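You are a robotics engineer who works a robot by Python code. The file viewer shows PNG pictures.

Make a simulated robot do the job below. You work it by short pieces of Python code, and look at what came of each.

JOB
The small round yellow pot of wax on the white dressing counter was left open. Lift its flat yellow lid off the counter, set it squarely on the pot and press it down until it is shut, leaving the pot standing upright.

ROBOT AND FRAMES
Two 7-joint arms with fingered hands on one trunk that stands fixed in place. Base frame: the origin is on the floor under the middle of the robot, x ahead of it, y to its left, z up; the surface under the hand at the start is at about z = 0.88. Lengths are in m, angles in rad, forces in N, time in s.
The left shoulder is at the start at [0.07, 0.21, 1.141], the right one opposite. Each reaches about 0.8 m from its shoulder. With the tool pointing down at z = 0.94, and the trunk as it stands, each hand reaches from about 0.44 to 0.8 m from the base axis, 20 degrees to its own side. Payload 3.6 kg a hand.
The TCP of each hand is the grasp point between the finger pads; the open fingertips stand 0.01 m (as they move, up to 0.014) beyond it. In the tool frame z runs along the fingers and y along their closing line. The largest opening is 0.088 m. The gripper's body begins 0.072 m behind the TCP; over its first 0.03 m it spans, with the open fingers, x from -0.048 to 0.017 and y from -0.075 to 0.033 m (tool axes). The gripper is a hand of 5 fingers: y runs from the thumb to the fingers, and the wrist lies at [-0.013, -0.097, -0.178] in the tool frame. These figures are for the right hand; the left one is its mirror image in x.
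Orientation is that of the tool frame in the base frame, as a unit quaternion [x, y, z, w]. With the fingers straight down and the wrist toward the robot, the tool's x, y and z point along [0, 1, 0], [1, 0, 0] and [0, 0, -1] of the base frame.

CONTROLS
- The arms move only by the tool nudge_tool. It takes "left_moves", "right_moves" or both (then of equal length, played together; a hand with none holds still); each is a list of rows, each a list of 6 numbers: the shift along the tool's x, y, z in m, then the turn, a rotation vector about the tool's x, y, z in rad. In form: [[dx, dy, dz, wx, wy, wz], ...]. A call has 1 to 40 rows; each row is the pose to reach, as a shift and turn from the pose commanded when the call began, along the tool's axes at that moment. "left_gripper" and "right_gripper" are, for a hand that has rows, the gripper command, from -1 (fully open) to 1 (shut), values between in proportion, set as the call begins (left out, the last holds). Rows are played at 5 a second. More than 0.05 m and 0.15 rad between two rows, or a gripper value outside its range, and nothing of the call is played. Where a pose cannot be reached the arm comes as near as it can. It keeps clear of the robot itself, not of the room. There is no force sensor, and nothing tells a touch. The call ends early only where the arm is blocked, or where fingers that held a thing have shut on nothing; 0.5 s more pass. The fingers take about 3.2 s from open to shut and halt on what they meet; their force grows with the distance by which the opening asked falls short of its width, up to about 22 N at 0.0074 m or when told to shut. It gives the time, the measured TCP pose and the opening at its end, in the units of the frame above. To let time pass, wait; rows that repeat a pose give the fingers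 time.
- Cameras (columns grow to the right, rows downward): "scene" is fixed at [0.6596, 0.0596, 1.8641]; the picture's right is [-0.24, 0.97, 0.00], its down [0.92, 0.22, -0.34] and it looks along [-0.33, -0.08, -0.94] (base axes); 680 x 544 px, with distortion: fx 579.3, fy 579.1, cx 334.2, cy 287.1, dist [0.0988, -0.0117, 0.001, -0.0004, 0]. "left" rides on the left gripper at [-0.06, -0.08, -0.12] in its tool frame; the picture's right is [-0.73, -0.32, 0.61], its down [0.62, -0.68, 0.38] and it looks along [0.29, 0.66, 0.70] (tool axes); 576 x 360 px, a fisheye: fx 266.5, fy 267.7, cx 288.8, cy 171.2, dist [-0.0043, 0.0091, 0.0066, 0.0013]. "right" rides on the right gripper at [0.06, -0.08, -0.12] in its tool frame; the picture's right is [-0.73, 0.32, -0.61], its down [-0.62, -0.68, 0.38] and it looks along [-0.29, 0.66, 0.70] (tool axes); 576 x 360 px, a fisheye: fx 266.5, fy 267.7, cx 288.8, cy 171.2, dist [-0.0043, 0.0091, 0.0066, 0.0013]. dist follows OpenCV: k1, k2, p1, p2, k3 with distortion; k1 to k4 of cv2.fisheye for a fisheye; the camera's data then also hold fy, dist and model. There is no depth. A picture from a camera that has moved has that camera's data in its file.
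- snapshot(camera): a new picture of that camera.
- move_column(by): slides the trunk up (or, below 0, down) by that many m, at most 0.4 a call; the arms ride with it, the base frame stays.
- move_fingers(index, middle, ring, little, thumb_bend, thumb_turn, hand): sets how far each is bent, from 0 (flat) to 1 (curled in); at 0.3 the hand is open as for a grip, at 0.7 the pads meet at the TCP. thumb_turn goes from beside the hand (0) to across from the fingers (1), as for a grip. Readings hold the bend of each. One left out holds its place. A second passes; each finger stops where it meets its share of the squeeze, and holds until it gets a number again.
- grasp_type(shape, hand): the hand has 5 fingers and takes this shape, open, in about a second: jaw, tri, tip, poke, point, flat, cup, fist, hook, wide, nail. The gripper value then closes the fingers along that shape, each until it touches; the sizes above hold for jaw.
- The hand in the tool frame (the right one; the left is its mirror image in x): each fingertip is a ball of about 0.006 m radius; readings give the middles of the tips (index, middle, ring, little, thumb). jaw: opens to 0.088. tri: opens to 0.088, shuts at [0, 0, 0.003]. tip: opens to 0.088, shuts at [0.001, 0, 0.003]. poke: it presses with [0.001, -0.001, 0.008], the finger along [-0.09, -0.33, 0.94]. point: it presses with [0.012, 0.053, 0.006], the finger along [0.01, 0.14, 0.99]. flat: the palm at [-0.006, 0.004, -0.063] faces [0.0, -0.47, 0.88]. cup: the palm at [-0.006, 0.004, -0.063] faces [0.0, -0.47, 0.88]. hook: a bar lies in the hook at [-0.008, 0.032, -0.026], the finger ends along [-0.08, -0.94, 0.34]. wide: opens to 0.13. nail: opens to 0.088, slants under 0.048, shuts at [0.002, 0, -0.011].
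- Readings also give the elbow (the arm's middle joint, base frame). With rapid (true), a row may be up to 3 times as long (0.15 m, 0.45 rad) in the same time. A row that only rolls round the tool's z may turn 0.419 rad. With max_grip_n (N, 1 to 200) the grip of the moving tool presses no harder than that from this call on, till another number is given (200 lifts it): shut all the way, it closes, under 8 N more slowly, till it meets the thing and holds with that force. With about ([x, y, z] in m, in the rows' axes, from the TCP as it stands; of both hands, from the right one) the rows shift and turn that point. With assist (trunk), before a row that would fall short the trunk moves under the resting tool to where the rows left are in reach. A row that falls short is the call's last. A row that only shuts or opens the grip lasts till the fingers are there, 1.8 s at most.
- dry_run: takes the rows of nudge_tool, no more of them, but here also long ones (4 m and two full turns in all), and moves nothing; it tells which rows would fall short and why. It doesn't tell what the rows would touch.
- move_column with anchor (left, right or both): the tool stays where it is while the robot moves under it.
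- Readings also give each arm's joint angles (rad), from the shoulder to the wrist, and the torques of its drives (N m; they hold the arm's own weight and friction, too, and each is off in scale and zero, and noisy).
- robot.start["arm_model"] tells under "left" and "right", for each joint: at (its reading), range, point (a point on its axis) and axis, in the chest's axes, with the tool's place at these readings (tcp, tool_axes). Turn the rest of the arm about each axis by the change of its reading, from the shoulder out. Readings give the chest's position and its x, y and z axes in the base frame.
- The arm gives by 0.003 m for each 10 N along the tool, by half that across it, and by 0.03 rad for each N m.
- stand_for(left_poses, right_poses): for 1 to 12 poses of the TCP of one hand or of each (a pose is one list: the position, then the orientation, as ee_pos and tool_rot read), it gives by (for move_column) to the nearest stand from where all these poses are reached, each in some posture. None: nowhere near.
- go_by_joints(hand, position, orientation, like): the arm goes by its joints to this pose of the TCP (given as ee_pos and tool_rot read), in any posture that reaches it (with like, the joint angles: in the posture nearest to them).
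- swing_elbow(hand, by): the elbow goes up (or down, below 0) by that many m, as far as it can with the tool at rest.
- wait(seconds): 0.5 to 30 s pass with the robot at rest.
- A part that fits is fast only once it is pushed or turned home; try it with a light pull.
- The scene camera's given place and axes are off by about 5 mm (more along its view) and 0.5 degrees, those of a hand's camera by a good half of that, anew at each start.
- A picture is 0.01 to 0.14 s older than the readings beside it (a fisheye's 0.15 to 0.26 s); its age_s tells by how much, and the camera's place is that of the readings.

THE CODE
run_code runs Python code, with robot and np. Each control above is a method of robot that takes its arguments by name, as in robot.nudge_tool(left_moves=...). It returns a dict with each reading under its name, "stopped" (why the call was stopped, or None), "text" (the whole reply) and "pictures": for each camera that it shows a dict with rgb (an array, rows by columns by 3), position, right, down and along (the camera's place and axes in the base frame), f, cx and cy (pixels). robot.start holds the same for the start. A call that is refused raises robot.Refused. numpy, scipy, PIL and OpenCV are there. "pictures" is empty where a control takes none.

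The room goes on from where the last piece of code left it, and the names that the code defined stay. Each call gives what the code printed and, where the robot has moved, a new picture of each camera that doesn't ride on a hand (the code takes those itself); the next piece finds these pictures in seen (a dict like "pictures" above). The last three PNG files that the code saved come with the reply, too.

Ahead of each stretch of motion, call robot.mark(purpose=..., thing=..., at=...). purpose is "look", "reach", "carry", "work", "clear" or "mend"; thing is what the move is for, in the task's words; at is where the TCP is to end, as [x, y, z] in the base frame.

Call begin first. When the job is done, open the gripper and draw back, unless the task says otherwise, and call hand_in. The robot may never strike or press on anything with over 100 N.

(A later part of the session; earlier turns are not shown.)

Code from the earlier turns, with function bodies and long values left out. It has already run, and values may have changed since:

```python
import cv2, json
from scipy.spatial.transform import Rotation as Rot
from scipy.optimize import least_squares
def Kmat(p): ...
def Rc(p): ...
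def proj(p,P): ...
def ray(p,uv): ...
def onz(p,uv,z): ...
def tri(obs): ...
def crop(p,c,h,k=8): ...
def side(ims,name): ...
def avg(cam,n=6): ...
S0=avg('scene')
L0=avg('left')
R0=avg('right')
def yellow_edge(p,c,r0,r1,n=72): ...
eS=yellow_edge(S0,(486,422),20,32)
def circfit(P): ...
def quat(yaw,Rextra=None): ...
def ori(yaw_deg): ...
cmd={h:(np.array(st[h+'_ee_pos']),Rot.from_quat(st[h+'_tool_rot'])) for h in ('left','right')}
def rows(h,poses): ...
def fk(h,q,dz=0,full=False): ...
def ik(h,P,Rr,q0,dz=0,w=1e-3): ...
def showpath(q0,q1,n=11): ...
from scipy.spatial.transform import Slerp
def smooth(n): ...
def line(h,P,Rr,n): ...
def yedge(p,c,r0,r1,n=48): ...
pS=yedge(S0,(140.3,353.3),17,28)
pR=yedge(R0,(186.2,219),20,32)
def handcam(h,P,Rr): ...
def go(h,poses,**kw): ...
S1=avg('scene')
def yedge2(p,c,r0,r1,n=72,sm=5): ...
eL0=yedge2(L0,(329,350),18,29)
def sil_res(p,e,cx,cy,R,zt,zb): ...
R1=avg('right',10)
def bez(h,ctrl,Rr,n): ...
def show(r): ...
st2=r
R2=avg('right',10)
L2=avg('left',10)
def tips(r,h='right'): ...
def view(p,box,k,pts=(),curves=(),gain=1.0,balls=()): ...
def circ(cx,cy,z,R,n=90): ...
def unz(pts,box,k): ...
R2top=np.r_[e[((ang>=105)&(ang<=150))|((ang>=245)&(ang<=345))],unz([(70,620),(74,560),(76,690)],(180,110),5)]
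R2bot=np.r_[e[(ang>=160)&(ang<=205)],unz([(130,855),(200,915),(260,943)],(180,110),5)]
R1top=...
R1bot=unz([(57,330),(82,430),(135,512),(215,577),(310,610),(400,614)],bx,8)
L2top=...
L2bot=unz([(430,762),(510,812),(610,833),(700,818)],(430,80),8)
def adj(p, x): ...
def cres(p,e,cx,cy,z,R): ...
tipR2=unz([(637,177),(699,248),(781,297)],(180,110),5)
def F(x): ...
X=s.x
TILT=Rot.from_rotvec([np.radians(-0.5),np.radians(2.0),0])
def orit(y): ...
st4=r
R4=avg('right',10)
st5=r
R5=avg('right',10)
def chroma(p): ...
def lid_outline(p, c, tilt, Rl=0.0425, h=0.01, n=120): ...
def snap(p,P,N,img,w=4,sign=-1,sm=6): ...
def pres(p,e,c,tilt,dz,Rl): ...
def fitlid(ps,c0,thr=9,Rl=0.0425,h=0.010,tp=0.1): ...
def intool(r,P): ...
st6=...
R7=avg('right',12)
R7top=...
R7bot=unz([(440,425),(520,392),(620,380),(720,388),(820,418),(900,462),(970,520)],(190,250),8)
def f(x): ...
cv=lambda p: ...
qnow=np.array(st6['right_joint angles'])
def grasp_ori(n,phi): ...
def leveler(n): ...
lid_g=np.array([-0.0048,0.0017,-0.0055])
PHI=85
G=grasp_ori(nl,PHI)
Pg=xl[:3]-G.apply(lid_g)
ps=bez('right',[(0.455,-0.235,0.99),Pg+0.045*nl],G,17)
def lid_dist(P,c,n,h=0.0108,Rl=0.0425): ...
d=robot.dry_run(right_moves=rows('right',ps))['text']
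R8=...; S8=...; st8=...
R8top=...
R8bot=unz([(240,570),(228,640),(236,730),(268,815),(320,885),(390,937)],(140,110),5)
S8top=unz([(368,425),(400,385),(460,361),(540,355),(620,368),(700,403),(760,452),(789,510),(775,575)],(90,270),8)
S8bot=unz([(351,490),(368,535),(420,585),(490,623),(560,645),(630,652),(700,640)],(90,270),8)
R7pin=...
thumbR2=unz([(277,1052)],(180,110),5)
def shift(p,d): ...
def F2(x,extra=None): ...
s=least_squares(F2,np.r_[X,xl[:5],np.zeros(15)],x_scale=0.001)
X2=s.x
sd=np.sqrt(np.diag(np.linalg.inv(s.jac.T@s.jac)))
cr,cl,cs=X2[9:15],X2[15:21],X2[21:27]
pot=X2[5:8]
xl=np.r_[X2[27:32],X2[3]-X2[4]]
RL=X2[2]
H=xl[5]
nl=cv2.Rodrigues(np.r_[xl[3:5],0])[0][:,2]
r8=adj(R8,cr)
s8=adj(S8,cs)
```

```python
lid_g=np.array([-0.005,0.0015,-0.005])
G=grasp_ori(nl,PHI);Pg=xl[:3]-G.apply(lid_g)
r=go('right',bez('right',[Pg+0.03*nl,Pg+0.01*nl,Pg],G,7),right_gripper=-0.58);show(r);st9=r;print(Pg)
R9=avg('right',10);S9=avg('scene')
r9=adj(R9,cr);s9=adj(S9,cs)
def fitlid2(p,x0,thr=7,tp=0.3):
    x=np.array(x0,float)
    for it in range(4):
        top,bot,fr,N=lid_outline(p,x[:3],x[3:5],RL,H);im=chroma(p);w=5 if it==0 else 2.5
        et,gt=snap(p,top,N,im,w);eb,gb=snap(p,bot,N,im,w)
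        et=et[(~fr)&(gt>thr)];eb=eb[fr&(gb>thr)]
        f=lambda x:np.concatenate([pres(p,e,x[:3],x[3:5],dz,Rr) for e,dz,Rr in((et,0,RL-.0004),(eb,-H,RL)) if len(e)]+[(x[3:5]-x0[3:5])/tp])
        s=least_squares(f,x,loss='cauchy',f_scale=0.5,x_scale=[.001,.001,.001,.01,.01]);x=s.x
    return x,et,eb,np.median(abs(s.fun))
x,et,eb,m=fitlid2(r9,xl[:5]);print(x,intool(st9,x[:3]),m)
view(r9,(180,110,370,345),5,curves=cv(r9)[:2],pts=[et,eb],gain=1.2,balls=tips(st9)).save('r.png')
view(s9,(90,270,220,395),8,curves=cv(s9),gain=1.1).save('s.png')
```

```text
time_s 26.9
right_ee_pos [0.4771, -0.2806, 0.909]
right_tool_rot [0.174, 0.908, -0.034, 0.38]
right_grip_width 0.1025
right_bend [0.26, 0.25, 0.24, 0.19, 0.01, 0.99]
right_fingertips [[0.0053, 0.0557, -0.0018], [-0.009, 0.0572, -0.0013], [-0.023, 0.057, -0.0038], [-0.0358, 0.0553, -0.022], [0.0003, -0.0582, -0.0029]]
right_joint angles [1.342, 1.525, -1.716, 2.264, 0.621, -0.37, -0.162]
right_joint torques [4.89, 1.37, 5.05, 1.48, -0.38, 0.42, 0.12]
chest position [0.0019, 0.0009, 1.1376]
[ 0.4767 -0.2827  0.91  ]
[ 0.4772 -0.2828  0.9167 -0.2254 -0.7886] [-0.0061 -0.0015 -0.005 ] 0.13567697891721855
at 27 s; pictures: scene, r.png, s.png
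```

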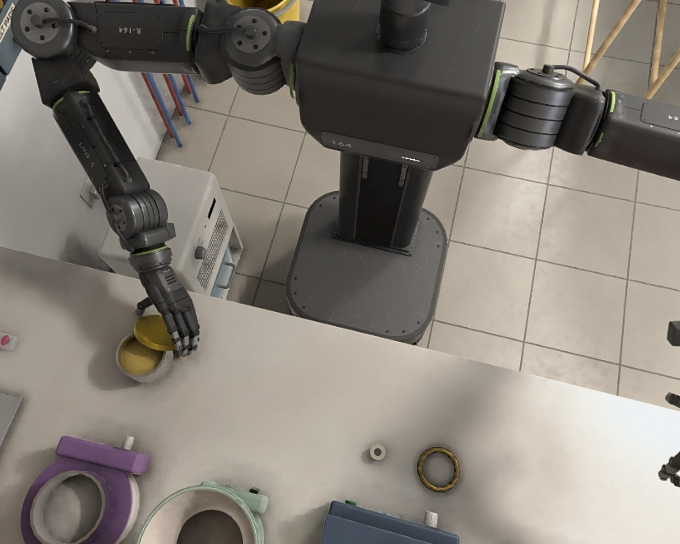

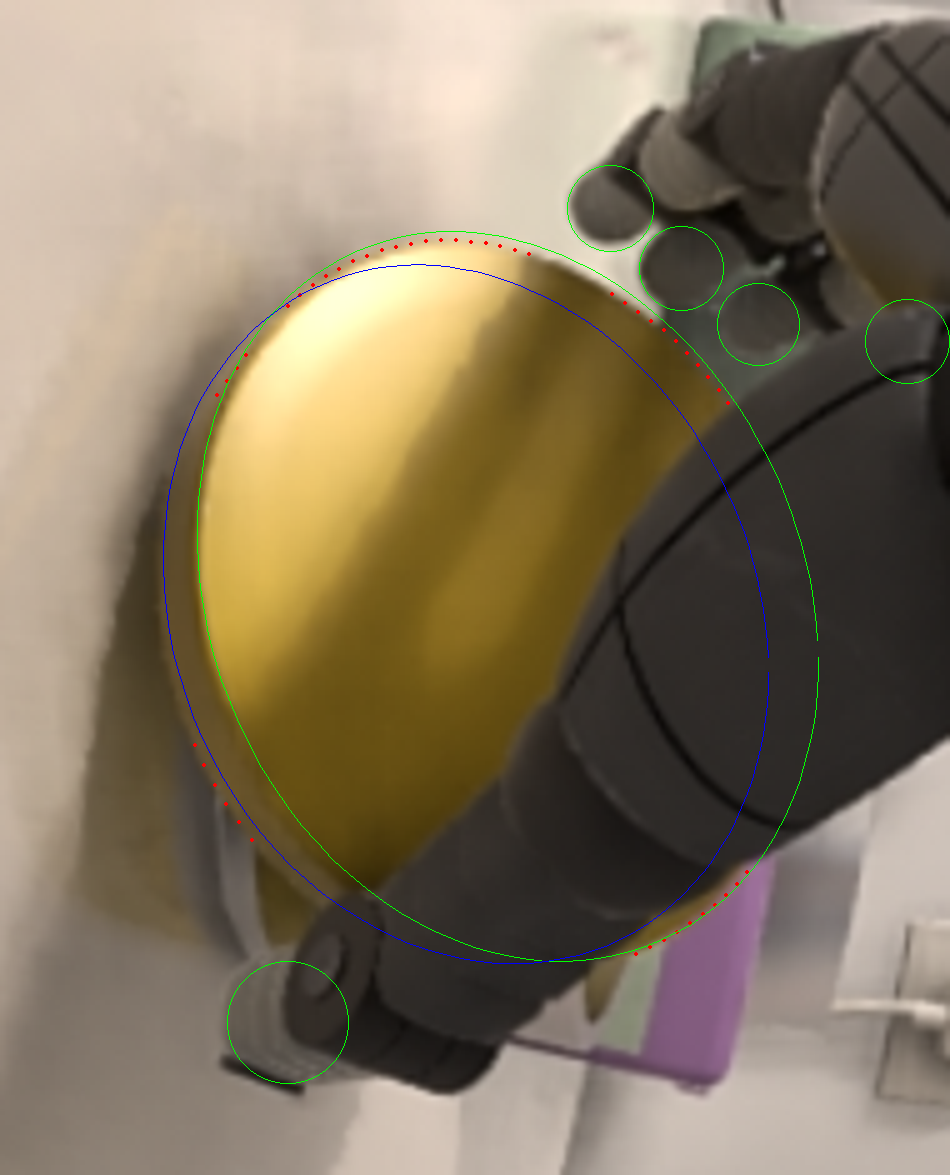

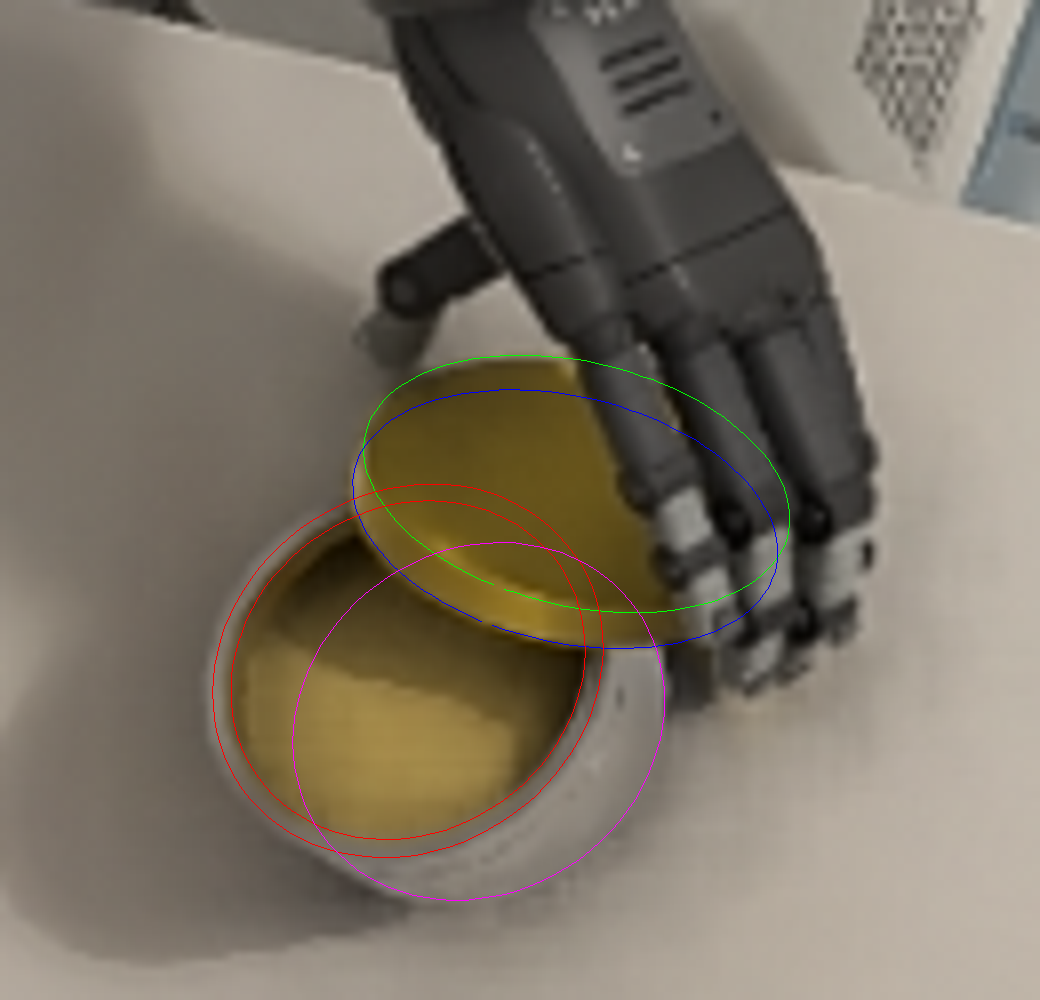

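```python
P2=Pg+G.apply([-0.0008,-0.002,0.0003])
r=go('right',[((Pg+P2)/2,G)]+[(P2,G)]*5,right_gripper=1,max_grip_n=5);show(r);st10=r
R10=avg('right',10);R10=avg('right',10);S10=avg('scene')
r10=adj(R10,cr);s10=adj(S10,cs)
x10,et,eb,m=fitlid2(r10,xl[:5]);print(x10,intool(st10,x10[:3]),m)
view(r10,(180,110,370,345),5,curves=cv(r10)[:2],pts=[et,eb],gain=1.2,balls=tips(st10)).save('r.png')
view(s10,(90,270,220,395),8,curves=cv(s10),gain=1.1).save('s.png')
```

```text
time_s 28.6
right_ee_pos [0.4757, -0.284, 0.9102]
right_tool_rot [0.174, 0.907, -0.035, 0.381]
right_grip_width 0.0812
right_bend [0.35, 0.34, 0.36, 0.42, 0.23, 0.97]
right_fingertips [[0.0049, 0.0454, 0.0032], [-0.009, 0.0464, 0.0031], [-0.0236, 0.0436, 0.0007], [-0.0365, 0.0404, -0.0123], [0.0002, -0.0503, 0.0012]]
right_joint angles [1.344, 1.534, -1.716, 2.264, 0.639, -0.365, -0.18]
right_joint torques [4.92, 1.53, 4.82, 1.48, -0.36, 0.38, 0.14]
chest position [0.0015, 0.001, 1.1376]
[ 0.4762 -0.2842  0.9191 -0.2592 -0.6616] [-0.0066  0.0006 -0.0059] 0.3835571602097162
at 29 s; pictures: scene, r.png, s.png
```

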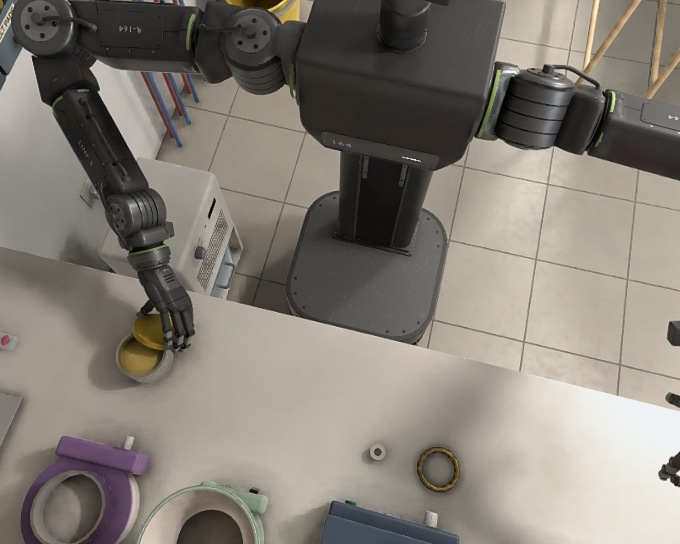

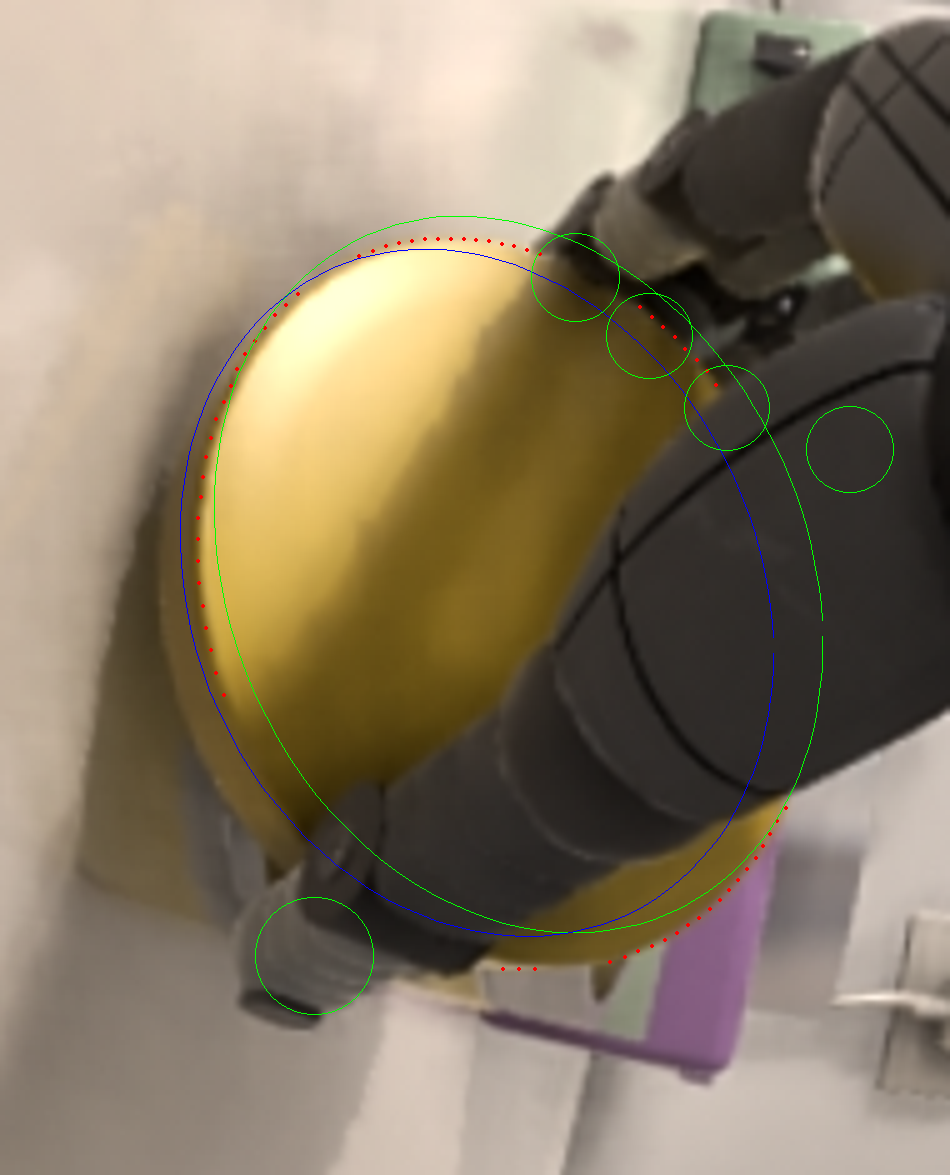

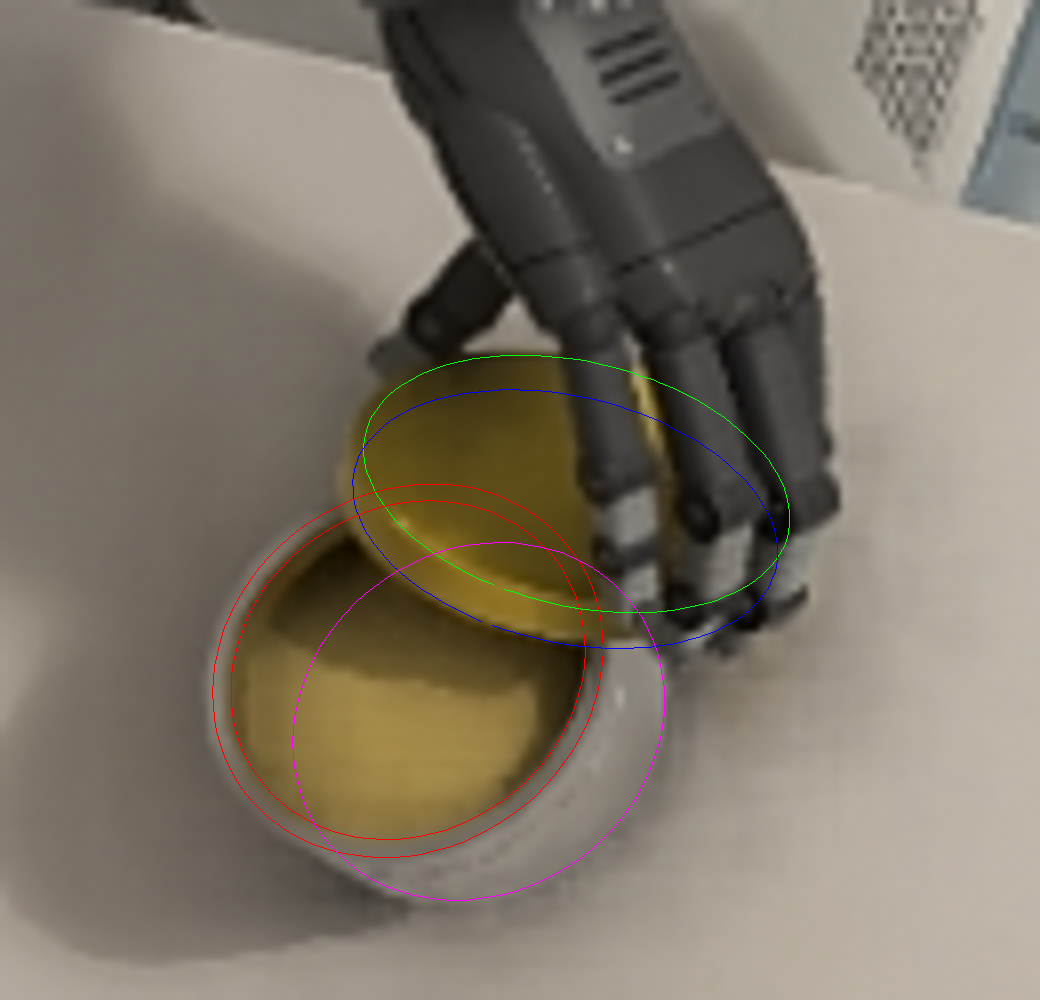

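```python
def sat(p):
    im=p['rgbf'];return 100*((im[...,0]+im[...,1])/2-im[...,2])/(im.sum(2)/3+15)
def fitlid3(p,x0,thr=5,tp=0.3,w0=4):
    x=np.array(x0,float);im=sat(p)
    for it in range(4):
        top,bot,fr,N=lid_outline(p,x[:3],x[3:5],RL,H);w=w0 if it==0 else 2
        et,gt=snap(p,top,N,im,w);eb,gb=snap(p,bot,N,im,w)
        et=et[(~fr)&(gt>thr)];eb=eb[fr&(gb>thr)]
        f=lambda x:np.concatenate([pres(p,e,x[:3],x[3:5],dz,Rr) for e,dz,Rr in((et,0,RL-.0004),(eb,-H,RL)) if len(e)]+[(x[3:5]-x0[3:5])/tp])
        s=least_squares(f,x,loss='cauchy',f_scale=0.5,x_scale=[.001,.001,.001,.01,.01]);x=s.x
    return x,et,eb,np.median(abs(s.fun))
def nrm(t): return cv2.Rodrigues(np.r_[t,0.])[0][:,2]
x10,et,eb,m=fitlid3(r10,np.r_[xl[:3]+[-0.001,-0.002,0],xl[3:5]]);print(x10,intool(st10,x10[:3]),m)
Rm=Rot.from_quat(st10['right_tool_rot']);print('normal in tool',Rm.inv().apply(nrm(x10[3:])),'nominal',TILT.inv().apply([0,0,-1]))
def cvx(p,x):
    top,bot,fr,N=lid_outline(p,x[:3],x[3:5],RL,H);return [(proj(p,top),(0,255,0)),(proj(p,bot),(0,0,255))]
def cvp(p): return [(proj(p,circ(*pot,X2[8])),(255,0,0)),(proj(p,circ(*pot,0.039)),(255,0,0)),(proj(p,circ(pot[0],pot[1],0.879,0.039)),(255,0,255))]
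view(r10,(180,110,370,345),5,curves=cvx(r10,x10),pts=[et,eb],gain=1.2).save('r.png')
lid_t=intool(st10,x10[:3])
c0=cmd['right'][0]+G.apply(lid_t);c1=pot+[0,0,H+0.016];Gf=orit(20)
C=np.array([c0,c0+0.022*nl+[0,0,0.02],c1+[-0.025,0.008,0.016],c1]);sl=Slerp([0,1],Rot.concatenate([G,Gf]));ps=[];cl_=[]
rim=circ(*pot,0.039)
for s_ in smooth(16):
    B=C.copy()
    while len(B)>1:B=B[:-1]*(1-s_)+B[1:]*s_
    Q=sl(s_);ps.append((B[0]-Q.apply(lid_t),Q));n=(Q*TILT.inv()).apply([0,0,-1]);cl_.append(lid_dist(rim,B[0],n,H,RL).min())
print(np.array(cl_),max((a[1].inv()*b[1]).magnitude() for a,b in zip(ps,ps[1:])))
print(robot.dry_run(right_moves=rows('right',ps))['text'])
```

```text
[ 0.4751 -0.2857  0.9165 -0.2299 -0.7782] [-0.0046 -0.0013 -0.0045] 0.25538584209417625
normal in tool [ 0.0263  0.0019 -0.9997] nominal [ 0.0349  0.0087 -0.9994]
[0.     0.     0.     0.003  0.007  0.0104 0.0131 0.0151 0.0164 0.0171 0.0174 0.0174 0.017  0.0166 0.0162 0.016 ] 0.10761108700005398
every row is in reach
right fingertips at the last pose, as now bent (base frame): [[0.564, -0.272, 0.945], [0.57, -0.285, 0.944], [0.573, -0.299, 0.947], [0.574, -0.313, 0.958], [0.477, -0.31, 0.946]]
at 29 s; pictures: scene, r.png
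```

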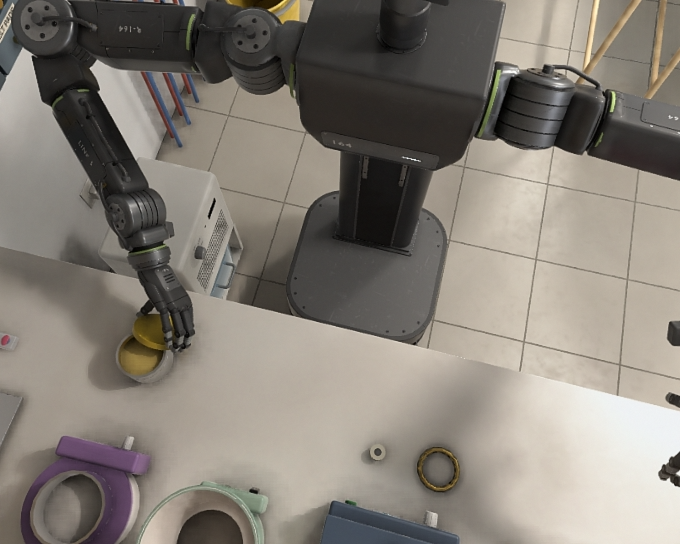

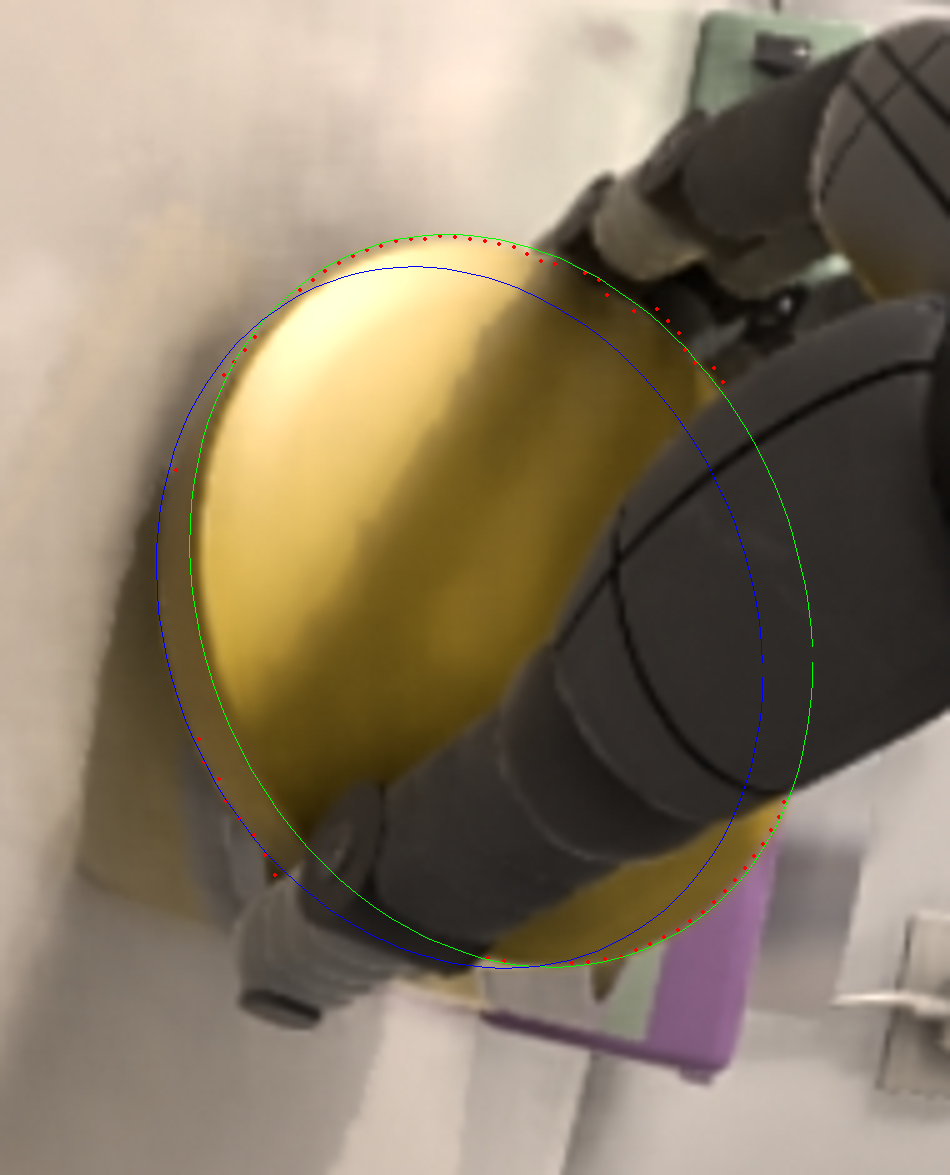

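```python
robot.mark(purpose="carry",thing="flat yellow lid",at=(ps[-1][0]-[0,0,0.022]).tolist())
r=go('right',ps);show(r);st11=r
R11=avg('right',10);S11=avg('scene')
r11=adj(R11,cr);s11=adj(S11,cs)
Rm=Rot.from_quat(r['right_tool_rot'])
x11,et,eb,m=fitlid3(r11,np.r_[np.array(r['right_ee_pos'])+Rm.apply(lid_t),0,0]);print(x11,intool(st11,x11[:3]),m,'pot',pot,'cmd',cmd['right'][0])
print('normal in tool',Rm.inv().apply(nrm(x11[3:])))
side([view(r11,(170,130,360,345),4,gain=1.2),view(r11,(170,130,360,345),4,curves=cvx(r11,x11)+cvp(r11),pts=[et,eb],gain=1.2)],'r.png')
side([view(s11,(90,300,190,395),8,gain=1.1),view(s11,(90,300,190,395),8,curves=cvx(s11,x11)+cvp(s11),gain=1.1)],'s.png')
```

```text
time_s 32.2
right_ee_pos [0.5246, -0.2932, 0.949]
right_tool_rot [0.574, 0.819, 0.015, -0.011]
right_grip_width 0.0784
right_bend [0.34, 0.34, 0.36, 0.42, 0.34, 0.98]
right_fingertips [[0.0049, 0.0454, 0.0032], [-0.009, 0.0464, 0.0031], [-0.0236, 0.0436, 0.0007], [-0.0365, 0.0404, -0.0123], [-0.0008, -0.0485, 0.0013]]
right_joint angles [1.56, 1.281, -1.599, 1.922, 1.365, -0.901, 0.372]
right_joint torques [8.57, -0.7, 6.0, 0.44, -0.35, 0.51, 0.09]
chest position [0.0023, 0.0009, 1.1377]
[ 0.5243 -0.2996  0.9524 -0.0089 -0.1237] [-0.0058 -0.0024 -0.0036] 0.5349767917528652 pot [ 0.5243 -0.2981  0.9271] cmd [ 0.524  -0.2932  0.9481]
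normal in tool [ 0.0854 -0.1011 -0.9912]
at 32 s; pictures: scene, r.png, s.png
```

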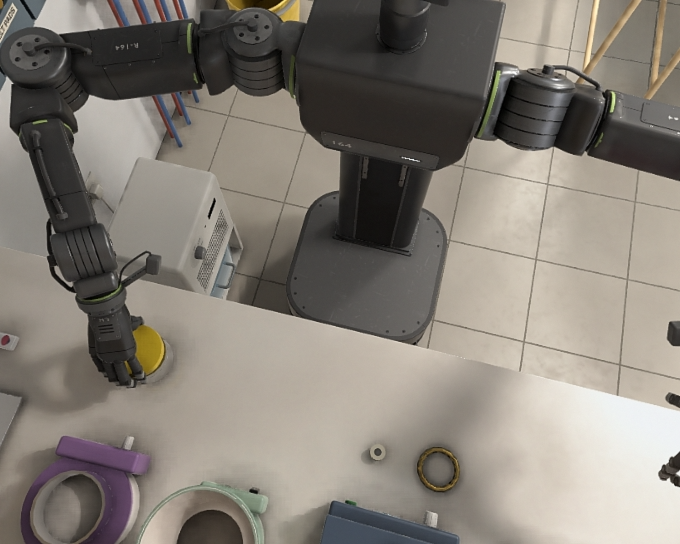

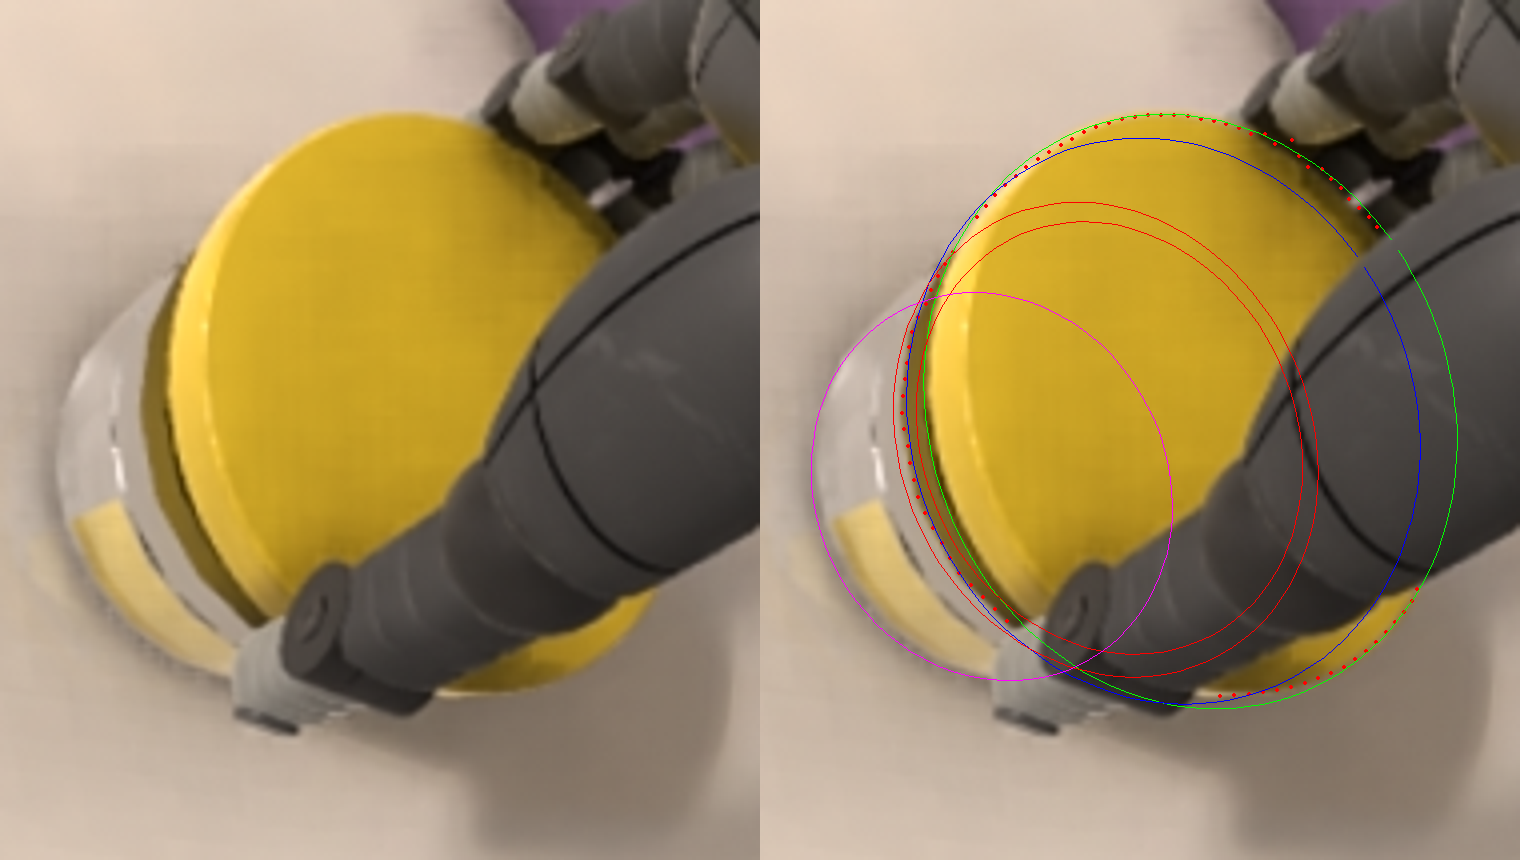

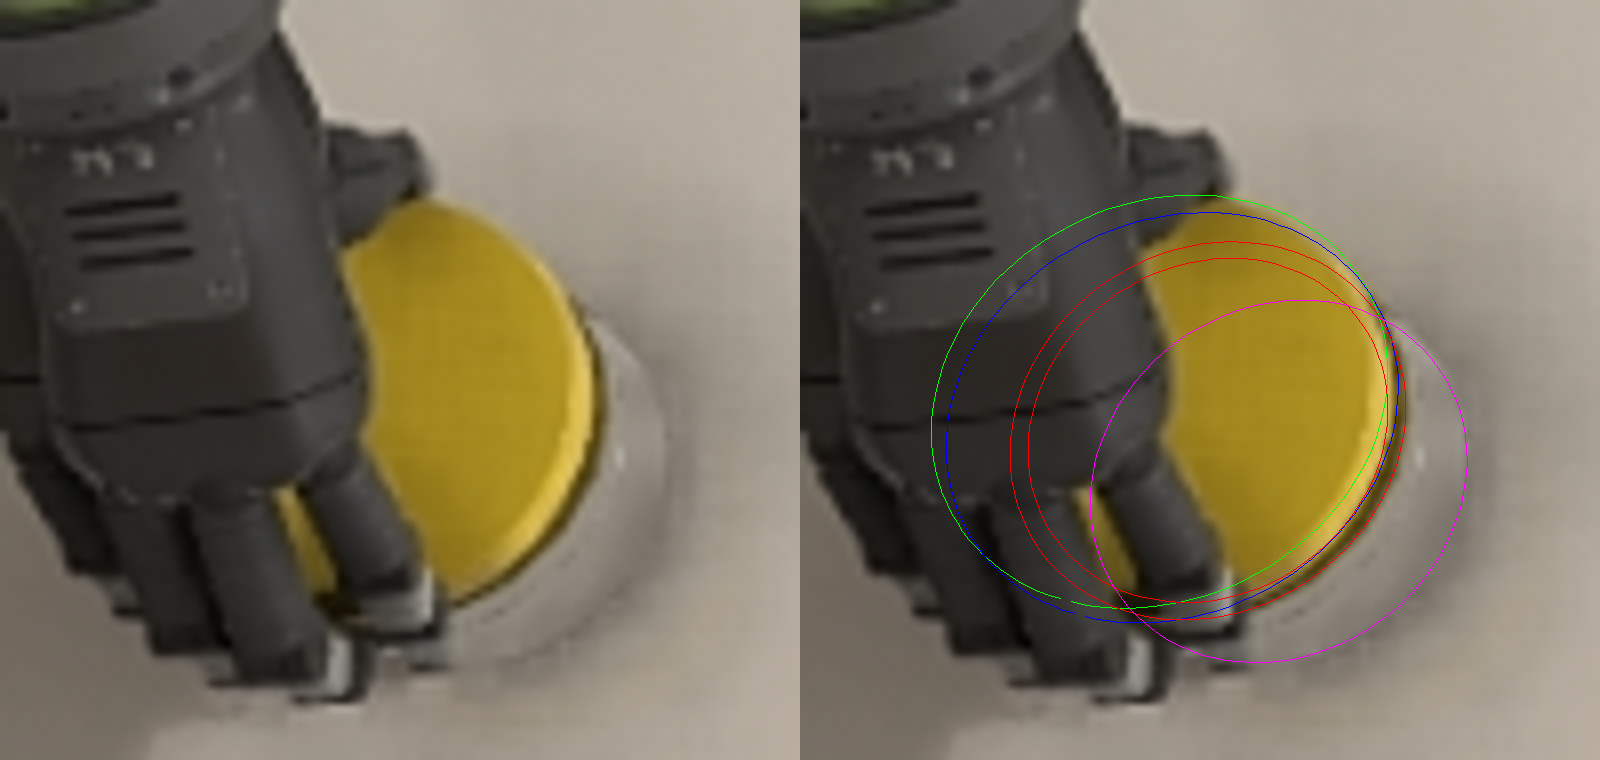

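```python
x0=np.r_[np.array(st11['right_ee_pos'])+Rm.apply(lid_t),0,0]
x11,et,eb,m=fitlid2(r11,x0);print(x11,np.degrees(x11[3:]),intool(st11,x11[:3]),m)
xs,ets,ebs,ms=fitlid2(s11,x11,tp=0.01);print('scene',xs,ms)
def lum(p): return p['rgbf'].mean(2)
def rimpts(p,a0,a1,R=0.038,img=None,sign=1,w=2.5,n=120):
    a=np.degrees(np.linspace(0,2*np.pi,n,endpoint=False));P=circ(*pot,R,n+1)[:-1]
    e,g=snap(p,P,None,p['rgbf'][...,2] if img is None else img,w,sign);k=((a-a0)%360)<=((a1-a0)%360);return e[k]
o11=rimpts(r11,90,200);oS11=rimpts(s11,20,115,w=1.5)
print('R11',np.array(circfit(onz(r11,o11,pot[2]))),'S11',np.array(circfit(onz(s11,oS11,pot[2]))))
for p,e in((r11,o11),(s11,oS11)):
    P=onz(p,e,pot[2])-pot;print(np.round(np.hypot(P[:,0],P[:,1])*1000,1))
view(r11,(180,150,345,320),7,curves=cvx(r11,x11),pts=[et,eb,o11],gain=1.2).save('r.png')
view(s11,(110,315,180,390),12,curves=cvx(s11,x11),pts=[oS11],gain=1.1).save('s.png')
ims=[]
for p,box,k in((adj(R0,cr),(148,184,220,258),8),(adj(S0,cs),(110,322,180,390),8),(adj(R7,cr),(270,265,355,355),6)):
    ims.append(view(p,box,k,curves=[(proj(p,circ(*pot,0.038)),(255,0,0))],gain=1.2))
side(ims,'p.png')
```

```text
[ 0.5272 -0.2999  0.9531  0.0111 -0.0017] [ 0.6346 -0.0974] [-0.0071  0.0002 -0.0044] 0.12447393767889259
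scene [ 0.5239 -0.3045  0.9375  0.0106 -0.002 ] 0.19923568063370942
R11 [ 0.5259 -0.2979  0.0389  0.0003] S11 [ 0.526  -0.2923  0.0338  0.0009]
[39.4 38.5 38.2 39.5 39.1 39.  38.7 38.5 38.3 38.3 38.3 38.3 38.  37.8 37.8 37.7 37.9 37.9 37.8 37.4 37.4 37.5 37.6 37.7 37.7 37.4 37.2 37.4 37.5 37.6 37.6 37.5 37.3 37.4 37.6 37.7 36.5]
[35.6 35.6 35.5 40.3 39.7 39.8 39.5 39.7 39.5 39.7 39.7 39.5 39.4 39.2 39.2 39.4 39.4 39.4 39.2 39.2 39.2 39.  39.3 39.6 39.3 39.1 39.1 39.3 39.3 39.4 39.4 39.3]
at 32 s; pictures: r.png, s.png, p.png
```

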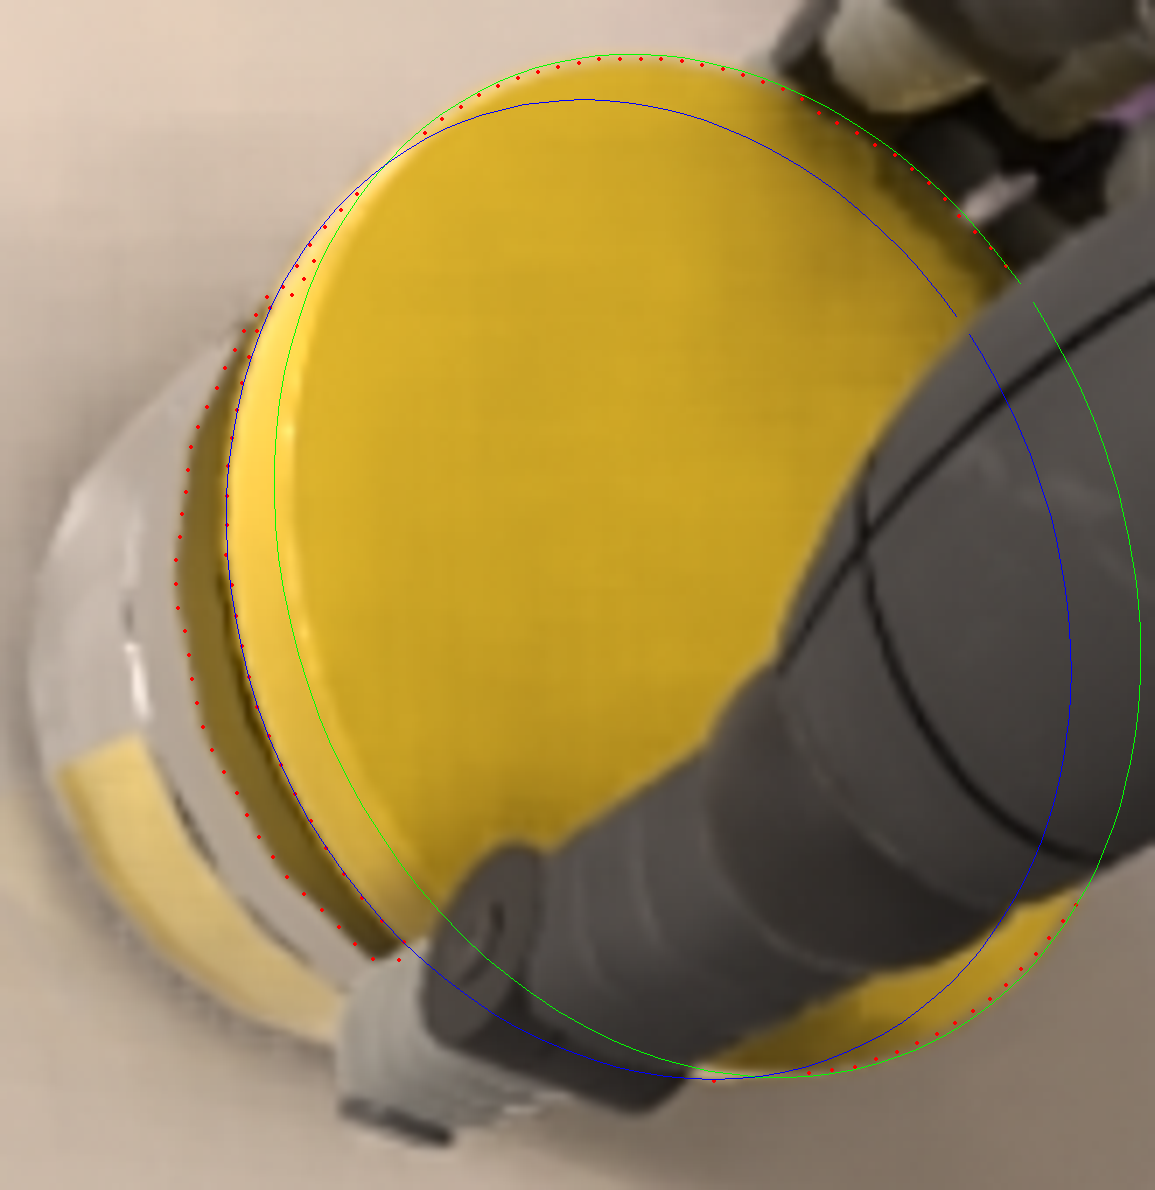

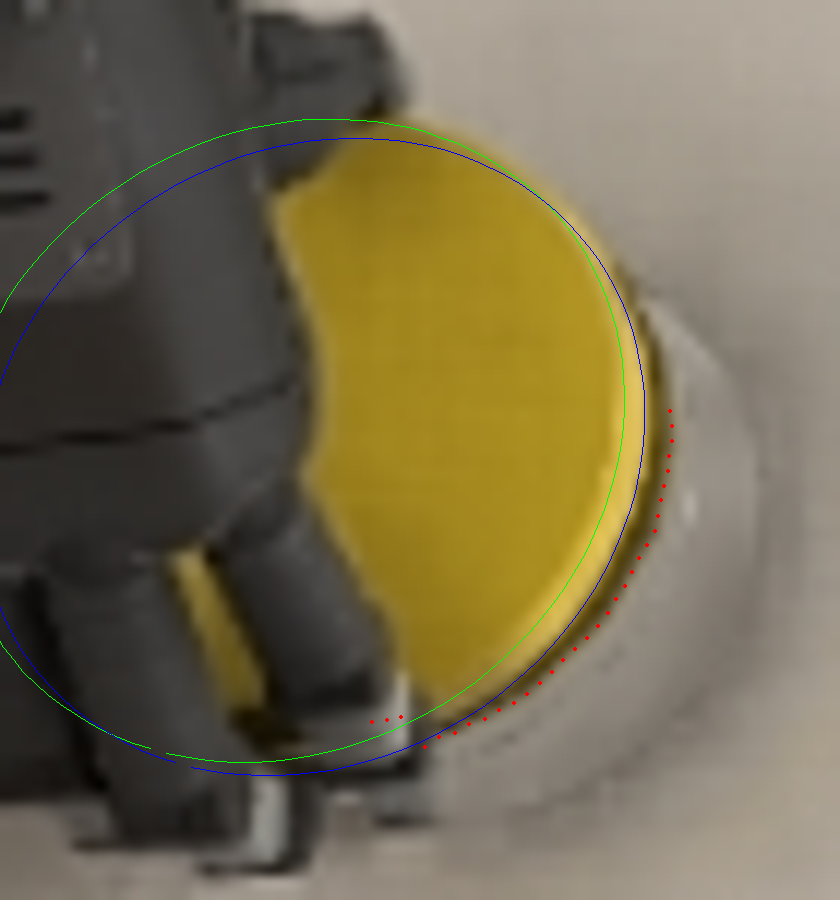

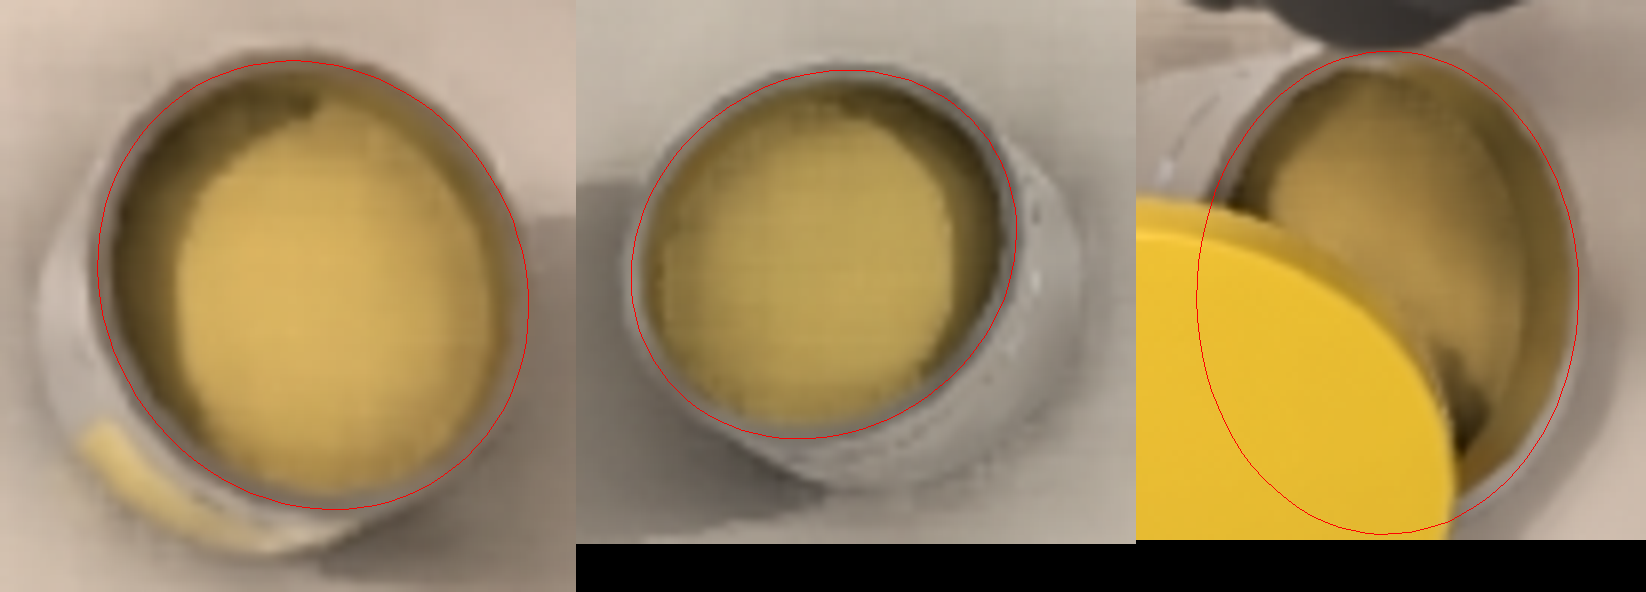

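```python
lid_t=intool(st11,x11[:3])
p0,q0_=cmd['right'];c=p0+q0_.apply(lid_t)
Q=Rot.from_rotvec(np.radians([-0.5,-0.2,0]))*q0_
P=c+[-0.0012,0.0017,-0.0135]-Q.apply(lid_t)
r=go('right',line('right',P,Q,4));show(r);st12=r
R12=avg('right',10);S12=avg('scene')
r12=adj(R12,cr);s12=adj(S12,cs);Rm=Rot.from_quat(r['right_tool_rot'])
x12,et,eb,m=fitlid2(r12,np.r_[np.array(r['right_ee_pos'])+Rm.apply(lid_t),0,0]);print(x12,np.degrees(x12[3:]),intool(st12,x12[:3]),m,'cmd',P)
side([view(r12,(170,130,360,345),4,gain=1.2),view(r12,(170,130,360,345),4,curves=cvx(r12,x12)+cvp(r12)[1:],gain=1.2)],'r.png')
side([view(s12,(100,310,180,390),10,gain=1.1),view(s12,(100,310,180,390),10,curves=cvx(s12,np.r_[pot[:2],x12[2],0,0])+cvp(s12)[2:],gain=1.1)],'s.png')
```

```text
time_s 33.4
right_ee_pos [0.5223, -0.2918, 0.9352]
right_tool_rot [0.573, 0.819, 0.01, -0.007]
right_grip_width 0.0804
right_bend [0.33, 0.34, 0.36, 0.42, 0.34, 0.98]
right_fingertips [[0.0057, 0.0462, 0.0034], [-0.0091, 0.0451, 0.003], [-0.0225, 0.043, -0.0002], [-0.0365, 0.0404, -0.0123], [0.0003, -0.0503, 0.0013]]
right_joint angles [1.534, 1.283, -1.611, 1.941, 1.314, -0.876, 0.401]
right_joint torques [8.5, -0.75, 5.81, 0.31, -0.36, 0.49, 0.02]
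chest position [0.0022, 0.001, 1.1377]
[ 0.5229 -0.2974  0.9388 -0.0439 -0.0156] [-2.5131 -0.894 ] [-0.0054 -0.0013 -0.0037] 0.10010237017569397 cmd [ 0.5228 -0.2916  0.9345]
at 33 s; pictures: scene, r.png, s.png
```

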